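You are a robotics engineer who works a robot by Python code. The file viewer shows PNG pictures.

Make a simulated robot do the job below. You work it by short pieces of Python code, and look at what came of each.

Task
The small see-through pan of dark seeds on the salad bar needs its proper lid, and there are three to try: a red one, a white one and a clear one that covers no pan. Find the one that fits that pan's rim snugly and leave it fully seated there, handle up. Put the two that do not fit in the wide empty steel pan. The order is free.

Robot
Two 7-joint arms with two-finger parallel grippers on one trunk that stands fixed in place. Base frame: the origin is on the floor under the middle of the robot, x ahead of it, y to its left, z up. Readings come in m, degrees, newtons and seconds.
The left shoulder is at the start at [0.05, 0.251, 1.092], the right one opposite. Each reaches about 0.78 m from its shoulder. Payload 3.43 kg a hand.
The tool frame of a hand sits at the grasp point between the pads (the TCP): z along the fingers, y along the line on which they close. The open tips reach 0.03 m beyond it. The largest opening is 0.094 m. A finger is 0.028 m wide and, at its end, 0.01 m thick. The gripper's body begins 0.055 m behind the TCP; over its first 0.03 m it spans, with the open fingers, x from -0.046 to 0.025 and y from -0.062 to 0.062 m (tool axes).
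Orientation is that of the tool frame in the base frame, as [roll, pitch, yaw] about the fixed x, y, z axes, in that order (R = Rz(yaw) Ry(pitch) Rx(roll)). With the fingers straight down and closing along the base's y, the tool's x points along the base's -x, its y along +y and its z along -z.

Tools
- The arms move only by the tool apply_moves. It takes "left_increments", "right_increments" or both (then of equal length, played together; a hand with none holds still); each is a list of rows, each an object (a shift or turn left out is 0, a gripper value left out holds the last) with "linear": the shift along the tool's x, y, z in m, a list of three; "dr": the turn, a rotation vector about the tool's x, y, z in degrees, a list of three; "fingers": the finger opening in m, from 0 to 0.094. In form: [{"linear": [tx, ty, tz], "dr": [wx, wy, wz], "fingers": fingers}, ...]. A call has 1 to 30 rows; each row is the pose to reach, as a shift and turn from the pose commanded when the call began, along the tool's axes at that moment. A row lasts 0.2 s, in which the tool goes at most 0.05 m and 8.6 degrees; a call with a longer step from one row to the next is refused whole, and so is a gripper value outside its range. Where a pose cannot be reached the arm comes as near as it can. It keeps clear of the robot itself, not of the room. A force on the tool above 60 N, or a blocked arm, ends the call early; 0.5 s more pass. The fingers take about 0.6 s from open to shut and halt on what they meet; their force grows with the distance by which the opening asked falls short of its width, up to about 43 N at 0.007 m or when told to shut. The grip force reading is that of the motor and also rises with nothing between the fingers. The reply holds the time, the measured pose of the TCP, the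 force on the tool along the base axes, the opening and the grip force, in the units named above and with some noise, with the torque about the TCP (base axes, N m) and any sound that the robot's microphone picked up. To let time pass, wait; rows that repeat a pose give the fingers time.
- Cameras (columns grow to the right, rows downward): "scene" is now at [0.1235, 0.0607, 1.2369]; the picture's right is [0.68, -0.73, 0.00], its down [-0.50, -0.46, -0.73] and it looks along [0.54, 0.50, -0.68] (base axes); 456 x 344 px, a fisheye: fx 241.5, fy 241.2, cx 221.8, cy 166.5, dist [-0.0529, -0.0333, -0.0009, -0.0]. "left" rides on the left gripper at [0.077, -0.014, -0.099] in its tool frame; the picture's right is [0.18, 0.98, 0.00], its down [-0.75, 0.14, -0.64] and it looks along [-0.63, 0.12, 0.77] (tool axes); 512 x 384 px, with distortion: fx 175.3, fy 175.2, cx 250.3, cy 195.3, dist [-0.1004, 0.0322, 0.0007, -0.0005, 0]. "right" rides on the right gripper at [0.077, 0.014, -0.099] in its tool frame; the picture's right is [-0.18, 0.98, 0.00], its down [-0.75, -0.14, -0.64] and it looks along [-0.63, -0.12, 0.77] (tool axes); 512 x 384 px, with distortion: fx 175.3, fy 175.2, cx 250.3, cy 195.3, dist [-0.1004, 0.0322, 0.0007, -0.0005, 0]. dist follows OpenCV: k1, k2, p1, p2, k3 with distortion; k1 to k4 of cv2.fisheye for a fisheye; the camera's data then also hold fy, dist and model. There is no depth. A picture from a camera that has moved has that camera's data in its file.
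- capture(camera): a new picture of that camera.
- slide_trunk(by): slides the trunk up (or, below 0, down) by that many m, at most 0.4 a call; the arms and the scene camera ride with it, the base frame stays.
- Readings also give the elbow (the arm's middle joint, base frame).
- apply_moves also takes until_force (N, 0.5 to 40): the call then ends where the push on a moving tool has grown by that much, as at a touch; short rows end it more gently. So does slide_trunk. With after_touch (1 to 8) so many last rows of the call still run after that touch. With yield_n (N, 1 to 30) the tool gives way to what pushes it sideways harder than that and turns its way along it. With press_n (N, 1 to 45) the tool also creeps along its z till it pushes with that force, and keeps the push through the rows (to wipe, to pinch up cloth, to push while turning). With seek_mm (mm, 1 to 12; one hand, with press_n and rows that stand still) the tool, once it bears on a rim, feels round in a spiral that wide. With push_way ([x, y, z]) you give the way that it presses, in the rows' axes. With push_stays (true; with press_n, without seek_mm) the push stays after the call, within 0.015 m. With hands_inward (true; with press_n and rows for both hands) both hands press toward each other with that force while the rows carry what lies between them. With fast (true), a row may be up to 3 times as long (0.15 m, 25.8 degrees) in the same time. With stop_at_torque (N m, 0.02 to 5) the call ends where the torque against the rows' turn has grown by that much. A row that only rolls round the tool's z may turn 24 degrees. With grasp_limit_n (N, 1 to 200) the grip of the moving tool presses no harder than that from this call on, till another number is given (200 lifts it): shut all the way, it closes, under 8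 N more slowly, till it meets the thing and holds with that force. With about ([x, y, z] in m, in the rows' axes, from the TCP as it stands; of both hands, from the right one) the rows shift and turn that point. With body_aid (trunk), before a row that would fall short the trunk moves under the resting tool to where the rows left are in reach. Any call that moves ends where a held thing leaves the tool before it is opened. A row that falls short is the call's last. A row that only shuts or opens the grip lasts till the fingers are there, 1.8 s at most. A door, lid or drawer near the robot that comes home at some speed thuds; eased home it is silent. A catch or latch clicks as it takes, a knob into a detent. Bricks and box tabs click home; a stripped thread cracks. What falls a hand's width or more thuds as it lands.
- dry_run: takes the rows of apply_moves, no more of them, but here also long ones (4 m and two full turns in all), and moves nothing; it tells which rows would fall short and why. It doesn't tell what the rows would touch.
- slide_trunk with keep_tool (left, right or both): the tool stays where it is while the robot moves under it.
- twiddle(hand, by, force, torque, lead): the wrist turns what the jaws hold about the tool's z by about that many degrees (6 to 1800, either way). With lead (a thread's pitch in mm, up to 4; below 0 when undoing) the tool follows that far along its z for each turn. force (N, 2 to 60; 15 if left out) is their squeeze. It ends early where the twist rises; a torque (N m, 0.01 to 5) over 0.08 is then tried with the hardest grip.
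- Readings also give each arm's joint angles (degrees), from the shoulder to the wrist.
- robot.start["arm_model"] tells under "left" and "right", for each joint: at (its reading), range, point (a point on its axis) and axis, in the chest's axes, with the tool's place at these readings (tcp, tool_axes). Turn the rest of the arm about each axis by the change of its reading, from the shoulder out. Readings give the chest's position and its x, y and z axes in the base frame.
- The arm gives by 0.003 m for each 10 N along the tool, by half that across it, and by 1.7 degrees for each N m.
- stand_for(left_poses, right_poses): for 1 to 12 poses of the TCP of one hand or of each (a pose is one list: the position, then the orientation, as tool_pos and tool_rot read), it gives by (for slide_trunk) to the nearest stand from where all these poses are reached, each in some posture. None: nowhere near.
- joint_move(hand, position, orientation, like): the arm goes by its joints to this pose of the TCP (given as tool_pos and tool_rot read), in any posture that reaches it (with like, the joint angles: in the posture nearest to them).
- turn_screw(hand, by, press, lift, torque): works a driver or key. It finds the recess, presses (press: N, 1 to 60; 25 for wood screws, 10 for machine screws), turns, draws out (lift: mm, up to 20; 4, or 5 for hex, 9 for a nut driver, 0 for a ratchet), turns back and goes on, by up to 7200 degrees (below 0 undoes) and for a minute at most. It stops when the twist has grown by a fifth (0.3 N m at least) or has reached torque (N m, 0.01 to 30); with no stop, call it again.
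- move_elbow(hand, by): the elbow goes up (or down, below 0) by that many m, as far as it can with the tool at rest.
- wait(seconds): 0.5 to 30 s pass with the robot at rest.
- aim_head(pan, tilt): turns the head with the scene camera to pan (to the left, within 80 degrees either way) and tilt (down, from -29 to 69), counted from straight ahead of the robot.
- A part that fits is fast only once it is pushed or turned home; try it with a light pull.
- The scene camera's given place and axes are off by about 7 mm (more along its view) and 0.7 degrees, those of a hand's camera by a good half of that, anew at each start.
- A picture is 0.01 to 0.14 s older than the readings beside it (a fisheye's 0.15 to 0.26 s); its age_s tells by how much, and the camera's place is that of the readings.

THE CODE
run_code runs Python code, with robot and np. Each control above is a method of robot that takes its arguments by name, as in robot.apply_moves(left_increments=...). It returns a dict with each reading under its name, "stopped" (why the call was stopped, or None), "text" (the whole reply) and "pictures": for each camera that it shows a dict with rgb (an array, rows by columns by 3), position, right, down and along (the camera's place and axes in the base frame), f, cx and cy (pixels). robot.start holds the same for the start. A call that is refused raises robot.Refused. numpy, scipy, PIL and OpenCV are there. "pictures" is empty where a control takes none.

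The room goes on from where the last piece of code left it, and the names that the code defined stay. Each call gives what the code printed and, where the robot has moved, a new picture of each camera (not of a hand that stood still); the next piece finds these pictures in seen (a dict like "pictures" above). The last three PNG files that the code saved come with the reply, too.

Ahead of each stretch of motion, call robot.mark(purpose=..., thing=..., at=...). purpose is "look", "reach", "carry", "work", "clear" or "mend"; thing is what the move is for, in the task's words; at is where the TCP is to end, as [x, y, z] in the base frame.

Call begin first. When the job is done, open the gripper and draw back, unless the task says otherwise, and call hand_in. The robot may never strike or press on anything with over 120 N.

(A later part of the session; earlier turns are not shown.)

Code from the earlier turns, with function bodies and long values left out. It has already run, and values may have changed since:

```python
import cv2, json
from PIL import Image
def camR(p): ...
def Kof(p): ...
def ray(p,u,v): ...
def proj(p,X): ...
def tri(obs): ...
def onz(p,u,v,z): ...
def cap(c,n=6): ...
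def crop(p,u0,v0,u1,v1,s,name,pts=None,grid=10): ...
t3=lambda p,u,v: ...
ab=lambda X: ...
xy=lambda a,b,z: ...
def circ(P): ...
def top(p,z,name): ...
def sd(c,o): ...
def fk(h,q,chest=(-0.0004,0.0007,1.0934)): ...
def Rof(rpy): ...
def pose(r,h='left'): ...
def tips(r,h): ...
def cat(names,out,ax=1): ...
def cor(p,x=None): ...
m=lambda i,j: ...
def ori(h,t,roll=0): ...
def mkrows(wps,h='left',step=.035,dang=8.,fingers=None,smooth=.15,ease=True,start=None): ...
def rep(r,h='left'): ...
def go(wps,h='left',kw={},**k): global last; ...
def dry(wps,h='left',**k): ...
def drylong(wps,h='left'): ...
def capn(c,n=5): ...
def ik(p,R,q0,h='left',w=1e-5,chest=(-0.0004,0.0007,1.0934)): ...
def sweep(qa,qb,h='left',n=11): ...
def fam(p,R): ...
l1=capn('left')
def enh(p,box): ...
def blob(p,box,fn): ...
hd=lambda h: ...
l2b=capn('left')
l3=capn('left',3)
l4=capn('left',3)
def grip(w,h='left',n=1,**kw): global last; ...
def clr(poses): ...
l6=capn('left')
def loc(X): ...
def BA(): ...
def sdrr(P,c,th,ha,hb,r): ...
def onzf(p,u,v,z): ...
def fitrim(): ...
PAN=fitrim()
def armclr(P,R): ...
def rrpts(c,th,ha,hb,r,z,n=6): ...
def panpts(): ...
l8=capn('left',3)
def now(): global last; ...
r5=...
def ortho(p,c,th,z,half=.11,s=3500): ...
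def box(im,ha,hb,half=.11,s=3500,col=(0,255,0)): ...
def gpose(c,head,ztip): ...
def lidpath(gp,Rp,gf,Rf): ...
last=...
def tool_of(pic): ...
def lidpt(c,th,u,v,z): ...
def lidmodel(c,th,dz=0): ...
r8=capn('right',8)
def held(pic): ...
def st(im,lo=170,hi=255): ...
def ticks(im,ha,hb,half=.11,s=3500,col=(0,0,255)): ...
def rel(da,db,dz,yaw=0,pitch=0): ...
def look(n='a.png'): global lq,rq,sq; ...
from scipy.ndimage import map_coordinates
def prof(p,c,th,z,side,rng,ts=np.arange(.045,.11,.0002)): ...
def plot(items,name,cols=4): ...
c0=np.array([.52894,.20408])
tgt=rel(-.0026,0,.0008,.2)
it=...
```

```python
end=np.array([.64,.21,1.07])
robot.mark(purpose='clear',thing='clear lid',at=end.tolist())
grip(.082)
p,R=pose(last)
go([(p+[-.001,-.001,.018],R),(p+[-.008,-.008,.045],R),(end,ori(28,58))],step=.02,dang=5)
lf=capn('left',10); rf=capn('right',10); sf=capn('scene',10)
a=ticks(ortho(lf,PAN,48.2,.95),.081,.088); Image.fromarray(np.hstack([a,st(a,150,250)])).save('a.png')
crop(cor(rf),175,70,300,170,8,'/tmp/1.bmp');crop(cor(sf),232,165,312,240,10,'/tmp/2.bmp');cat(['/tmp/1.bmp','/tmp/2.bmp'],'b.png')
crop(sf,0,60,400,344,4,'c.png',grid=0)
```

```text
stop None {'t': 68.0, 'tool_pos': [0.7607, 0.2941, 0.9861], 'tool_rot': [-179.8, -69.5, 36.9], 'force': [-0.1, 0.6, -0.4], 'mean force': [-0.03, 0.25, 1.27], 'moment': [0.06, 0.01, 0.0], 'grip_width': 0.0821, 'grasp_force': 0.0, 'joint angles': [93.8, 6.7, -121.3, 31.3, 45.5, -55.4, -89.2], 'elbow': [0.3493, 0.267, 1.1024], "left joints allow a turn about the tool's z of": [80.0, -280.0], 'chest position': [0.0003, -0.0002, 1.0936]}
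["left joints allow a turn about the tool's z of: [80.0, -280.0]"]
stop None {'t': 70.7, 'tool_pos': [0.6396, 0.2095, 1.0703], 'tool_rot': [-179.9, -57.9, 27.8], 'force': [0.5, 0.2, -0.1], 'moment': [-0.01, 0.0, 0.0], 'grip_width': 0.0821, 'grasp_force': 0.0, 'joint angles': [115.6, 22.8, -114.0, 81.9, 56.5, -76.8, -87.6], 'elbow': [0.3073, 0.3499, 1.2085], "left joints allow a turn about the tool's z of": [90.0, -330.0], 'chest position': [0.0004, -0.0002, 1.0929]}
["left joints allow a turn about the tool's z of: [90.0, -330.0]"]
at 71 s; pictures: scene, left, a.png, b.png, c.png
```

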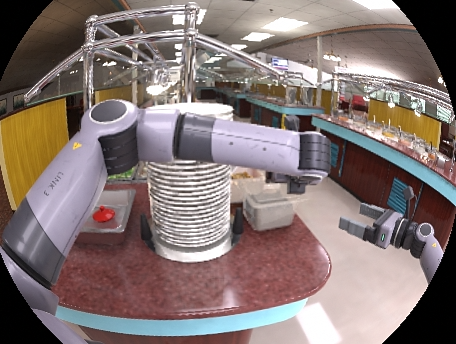

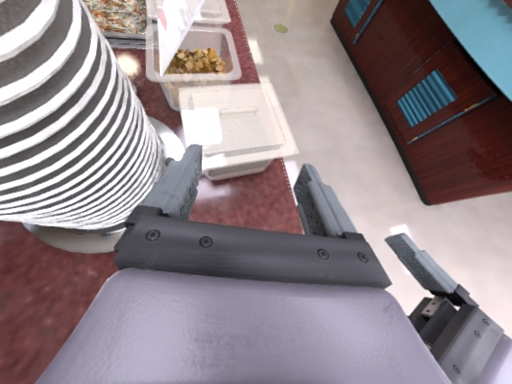

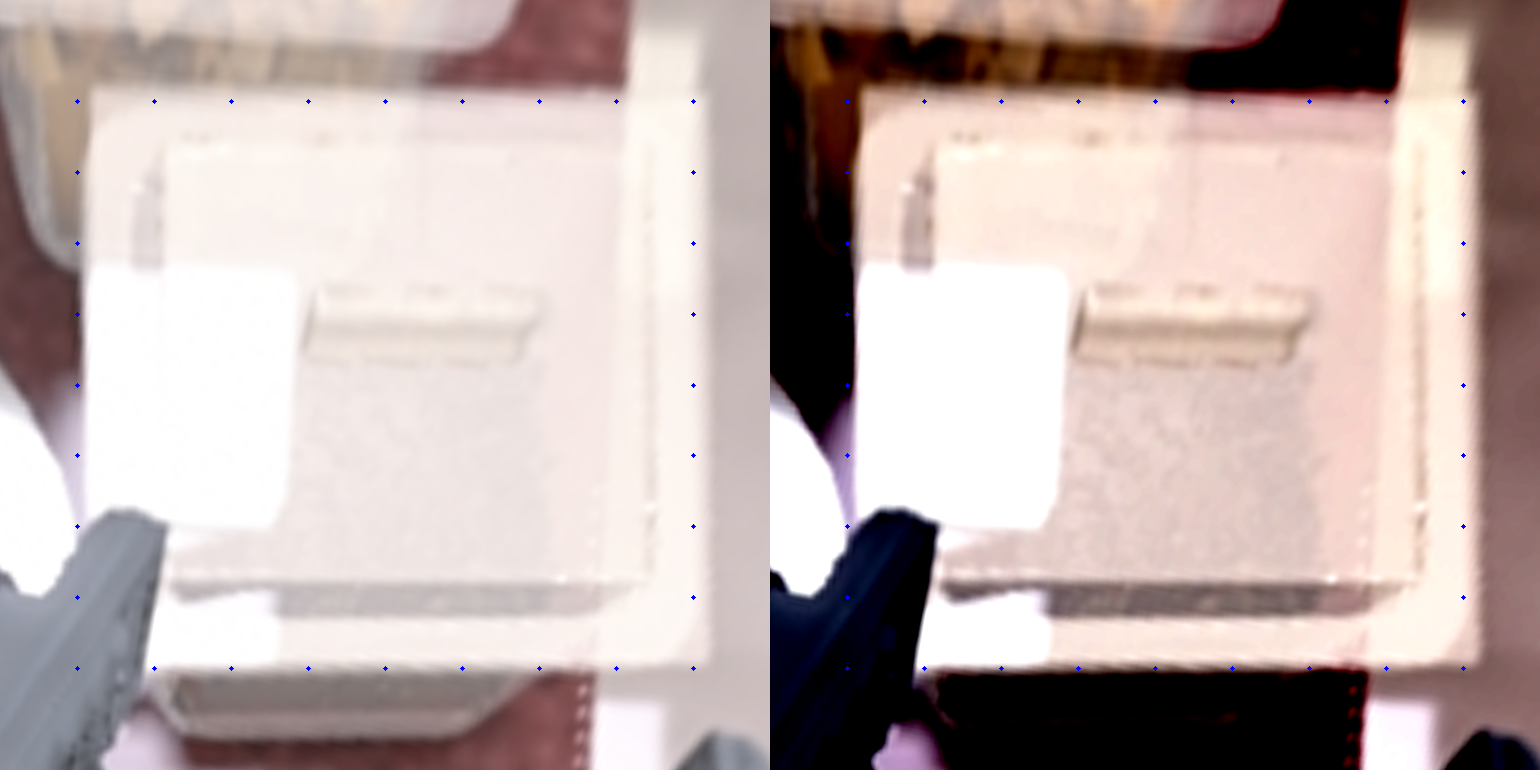

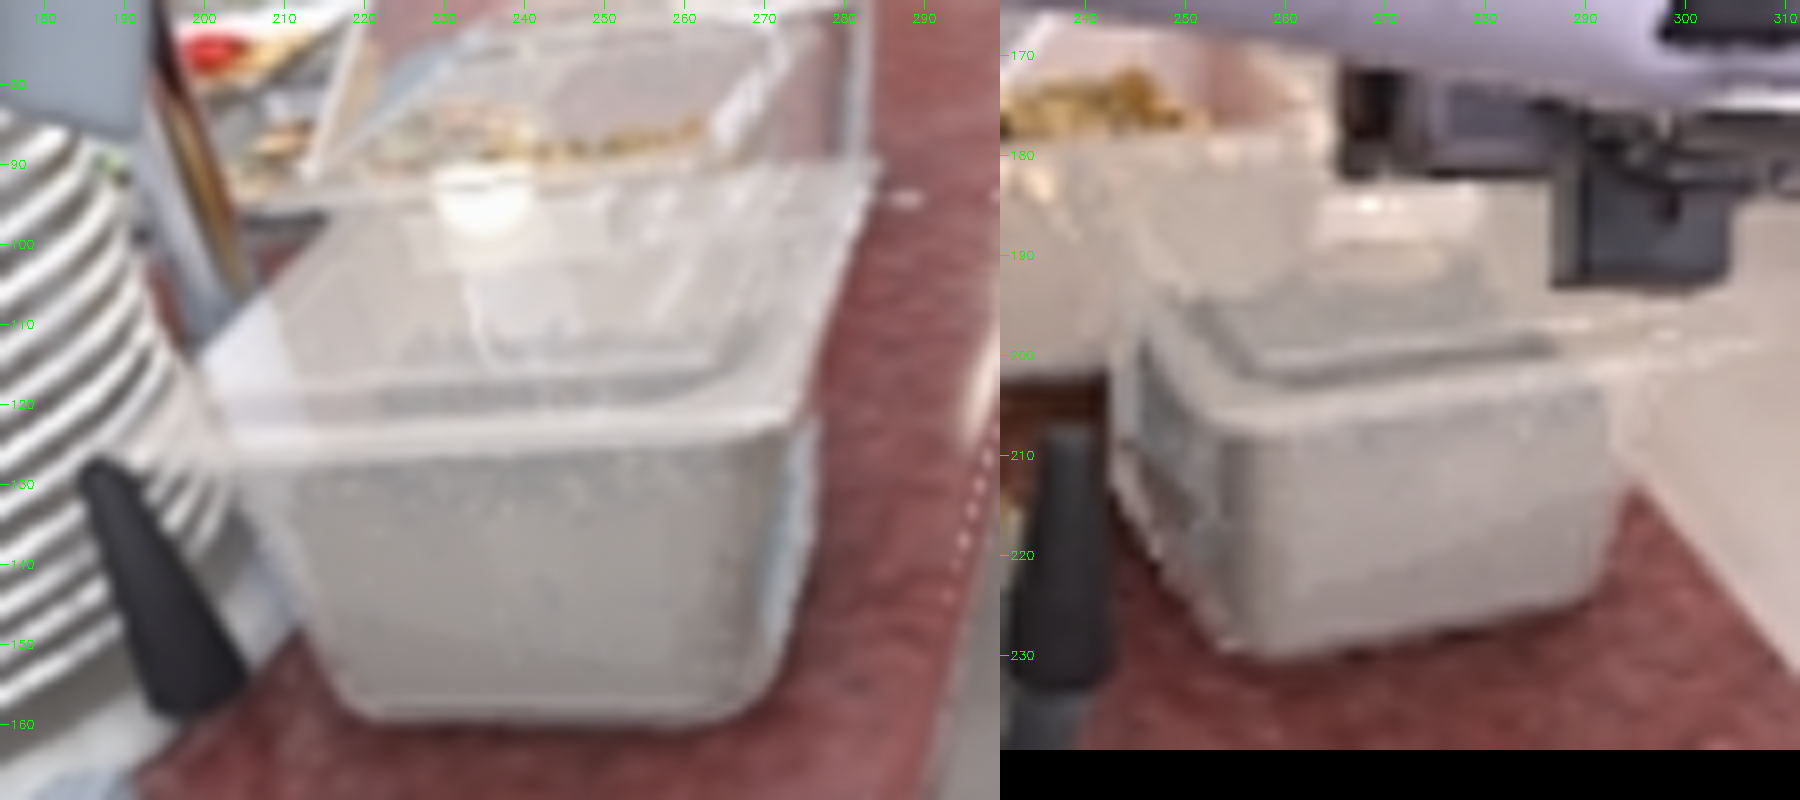

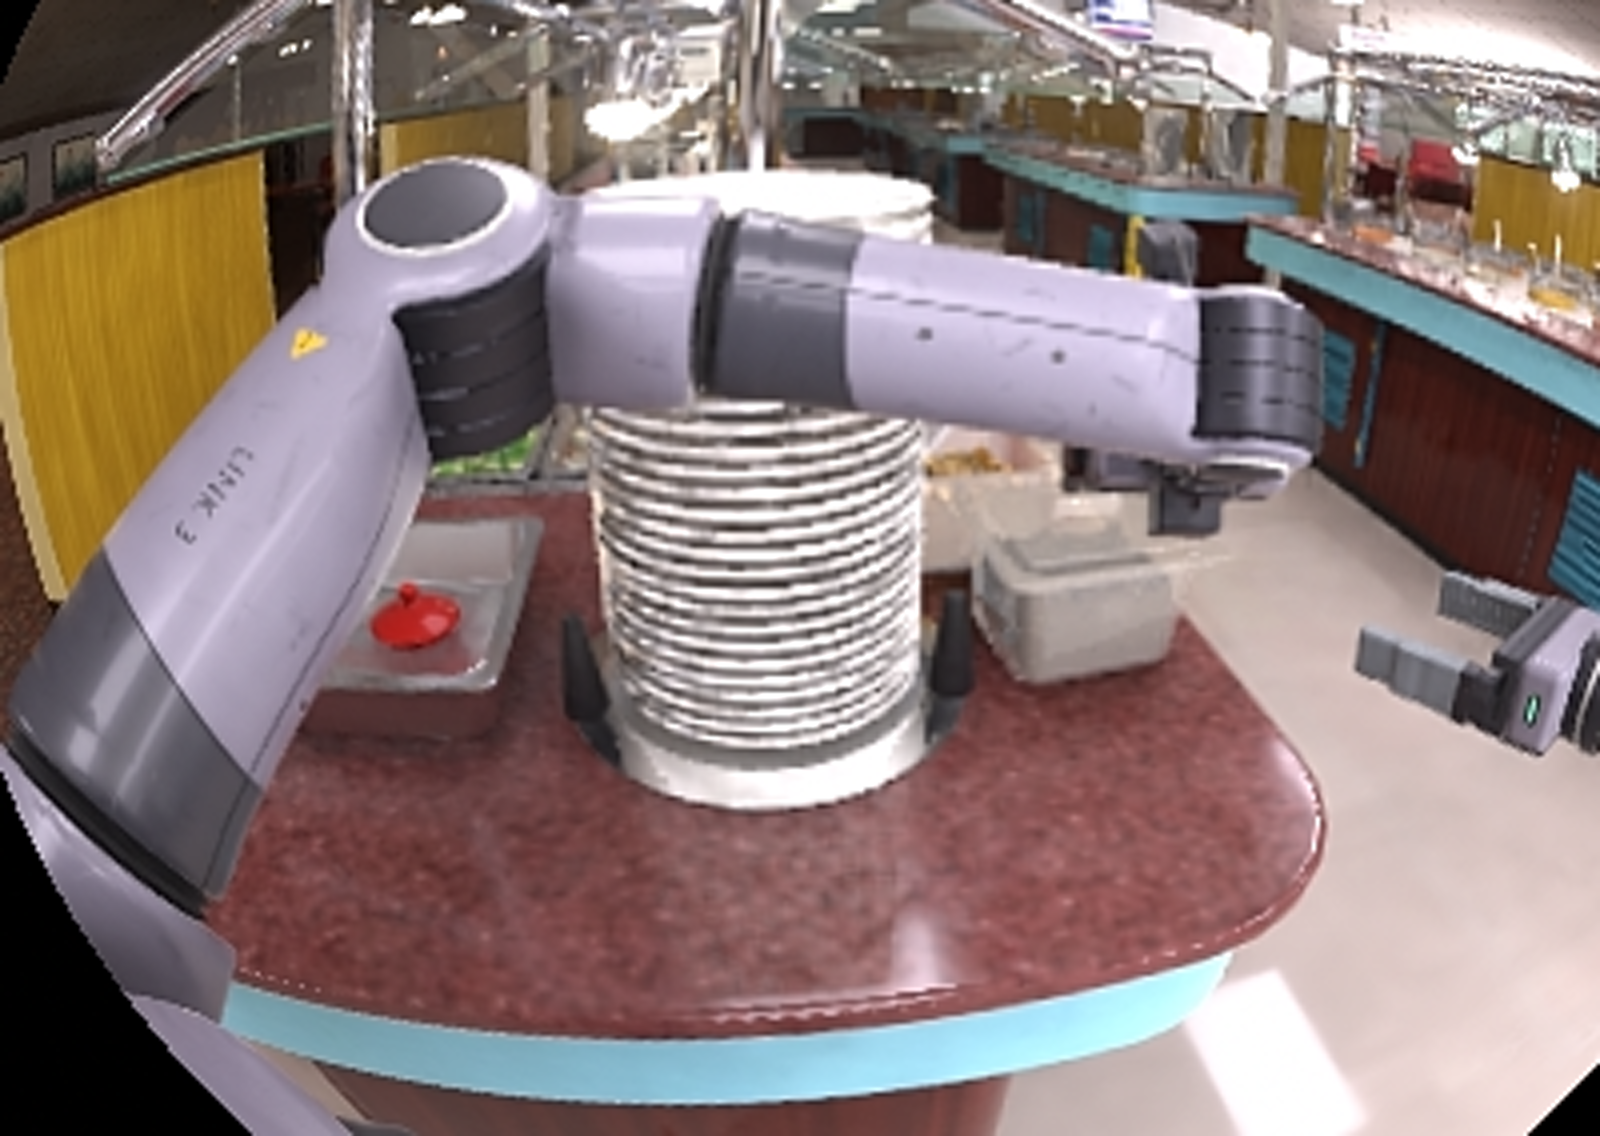

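Request:
hand_in()

```text
Handed in.
```

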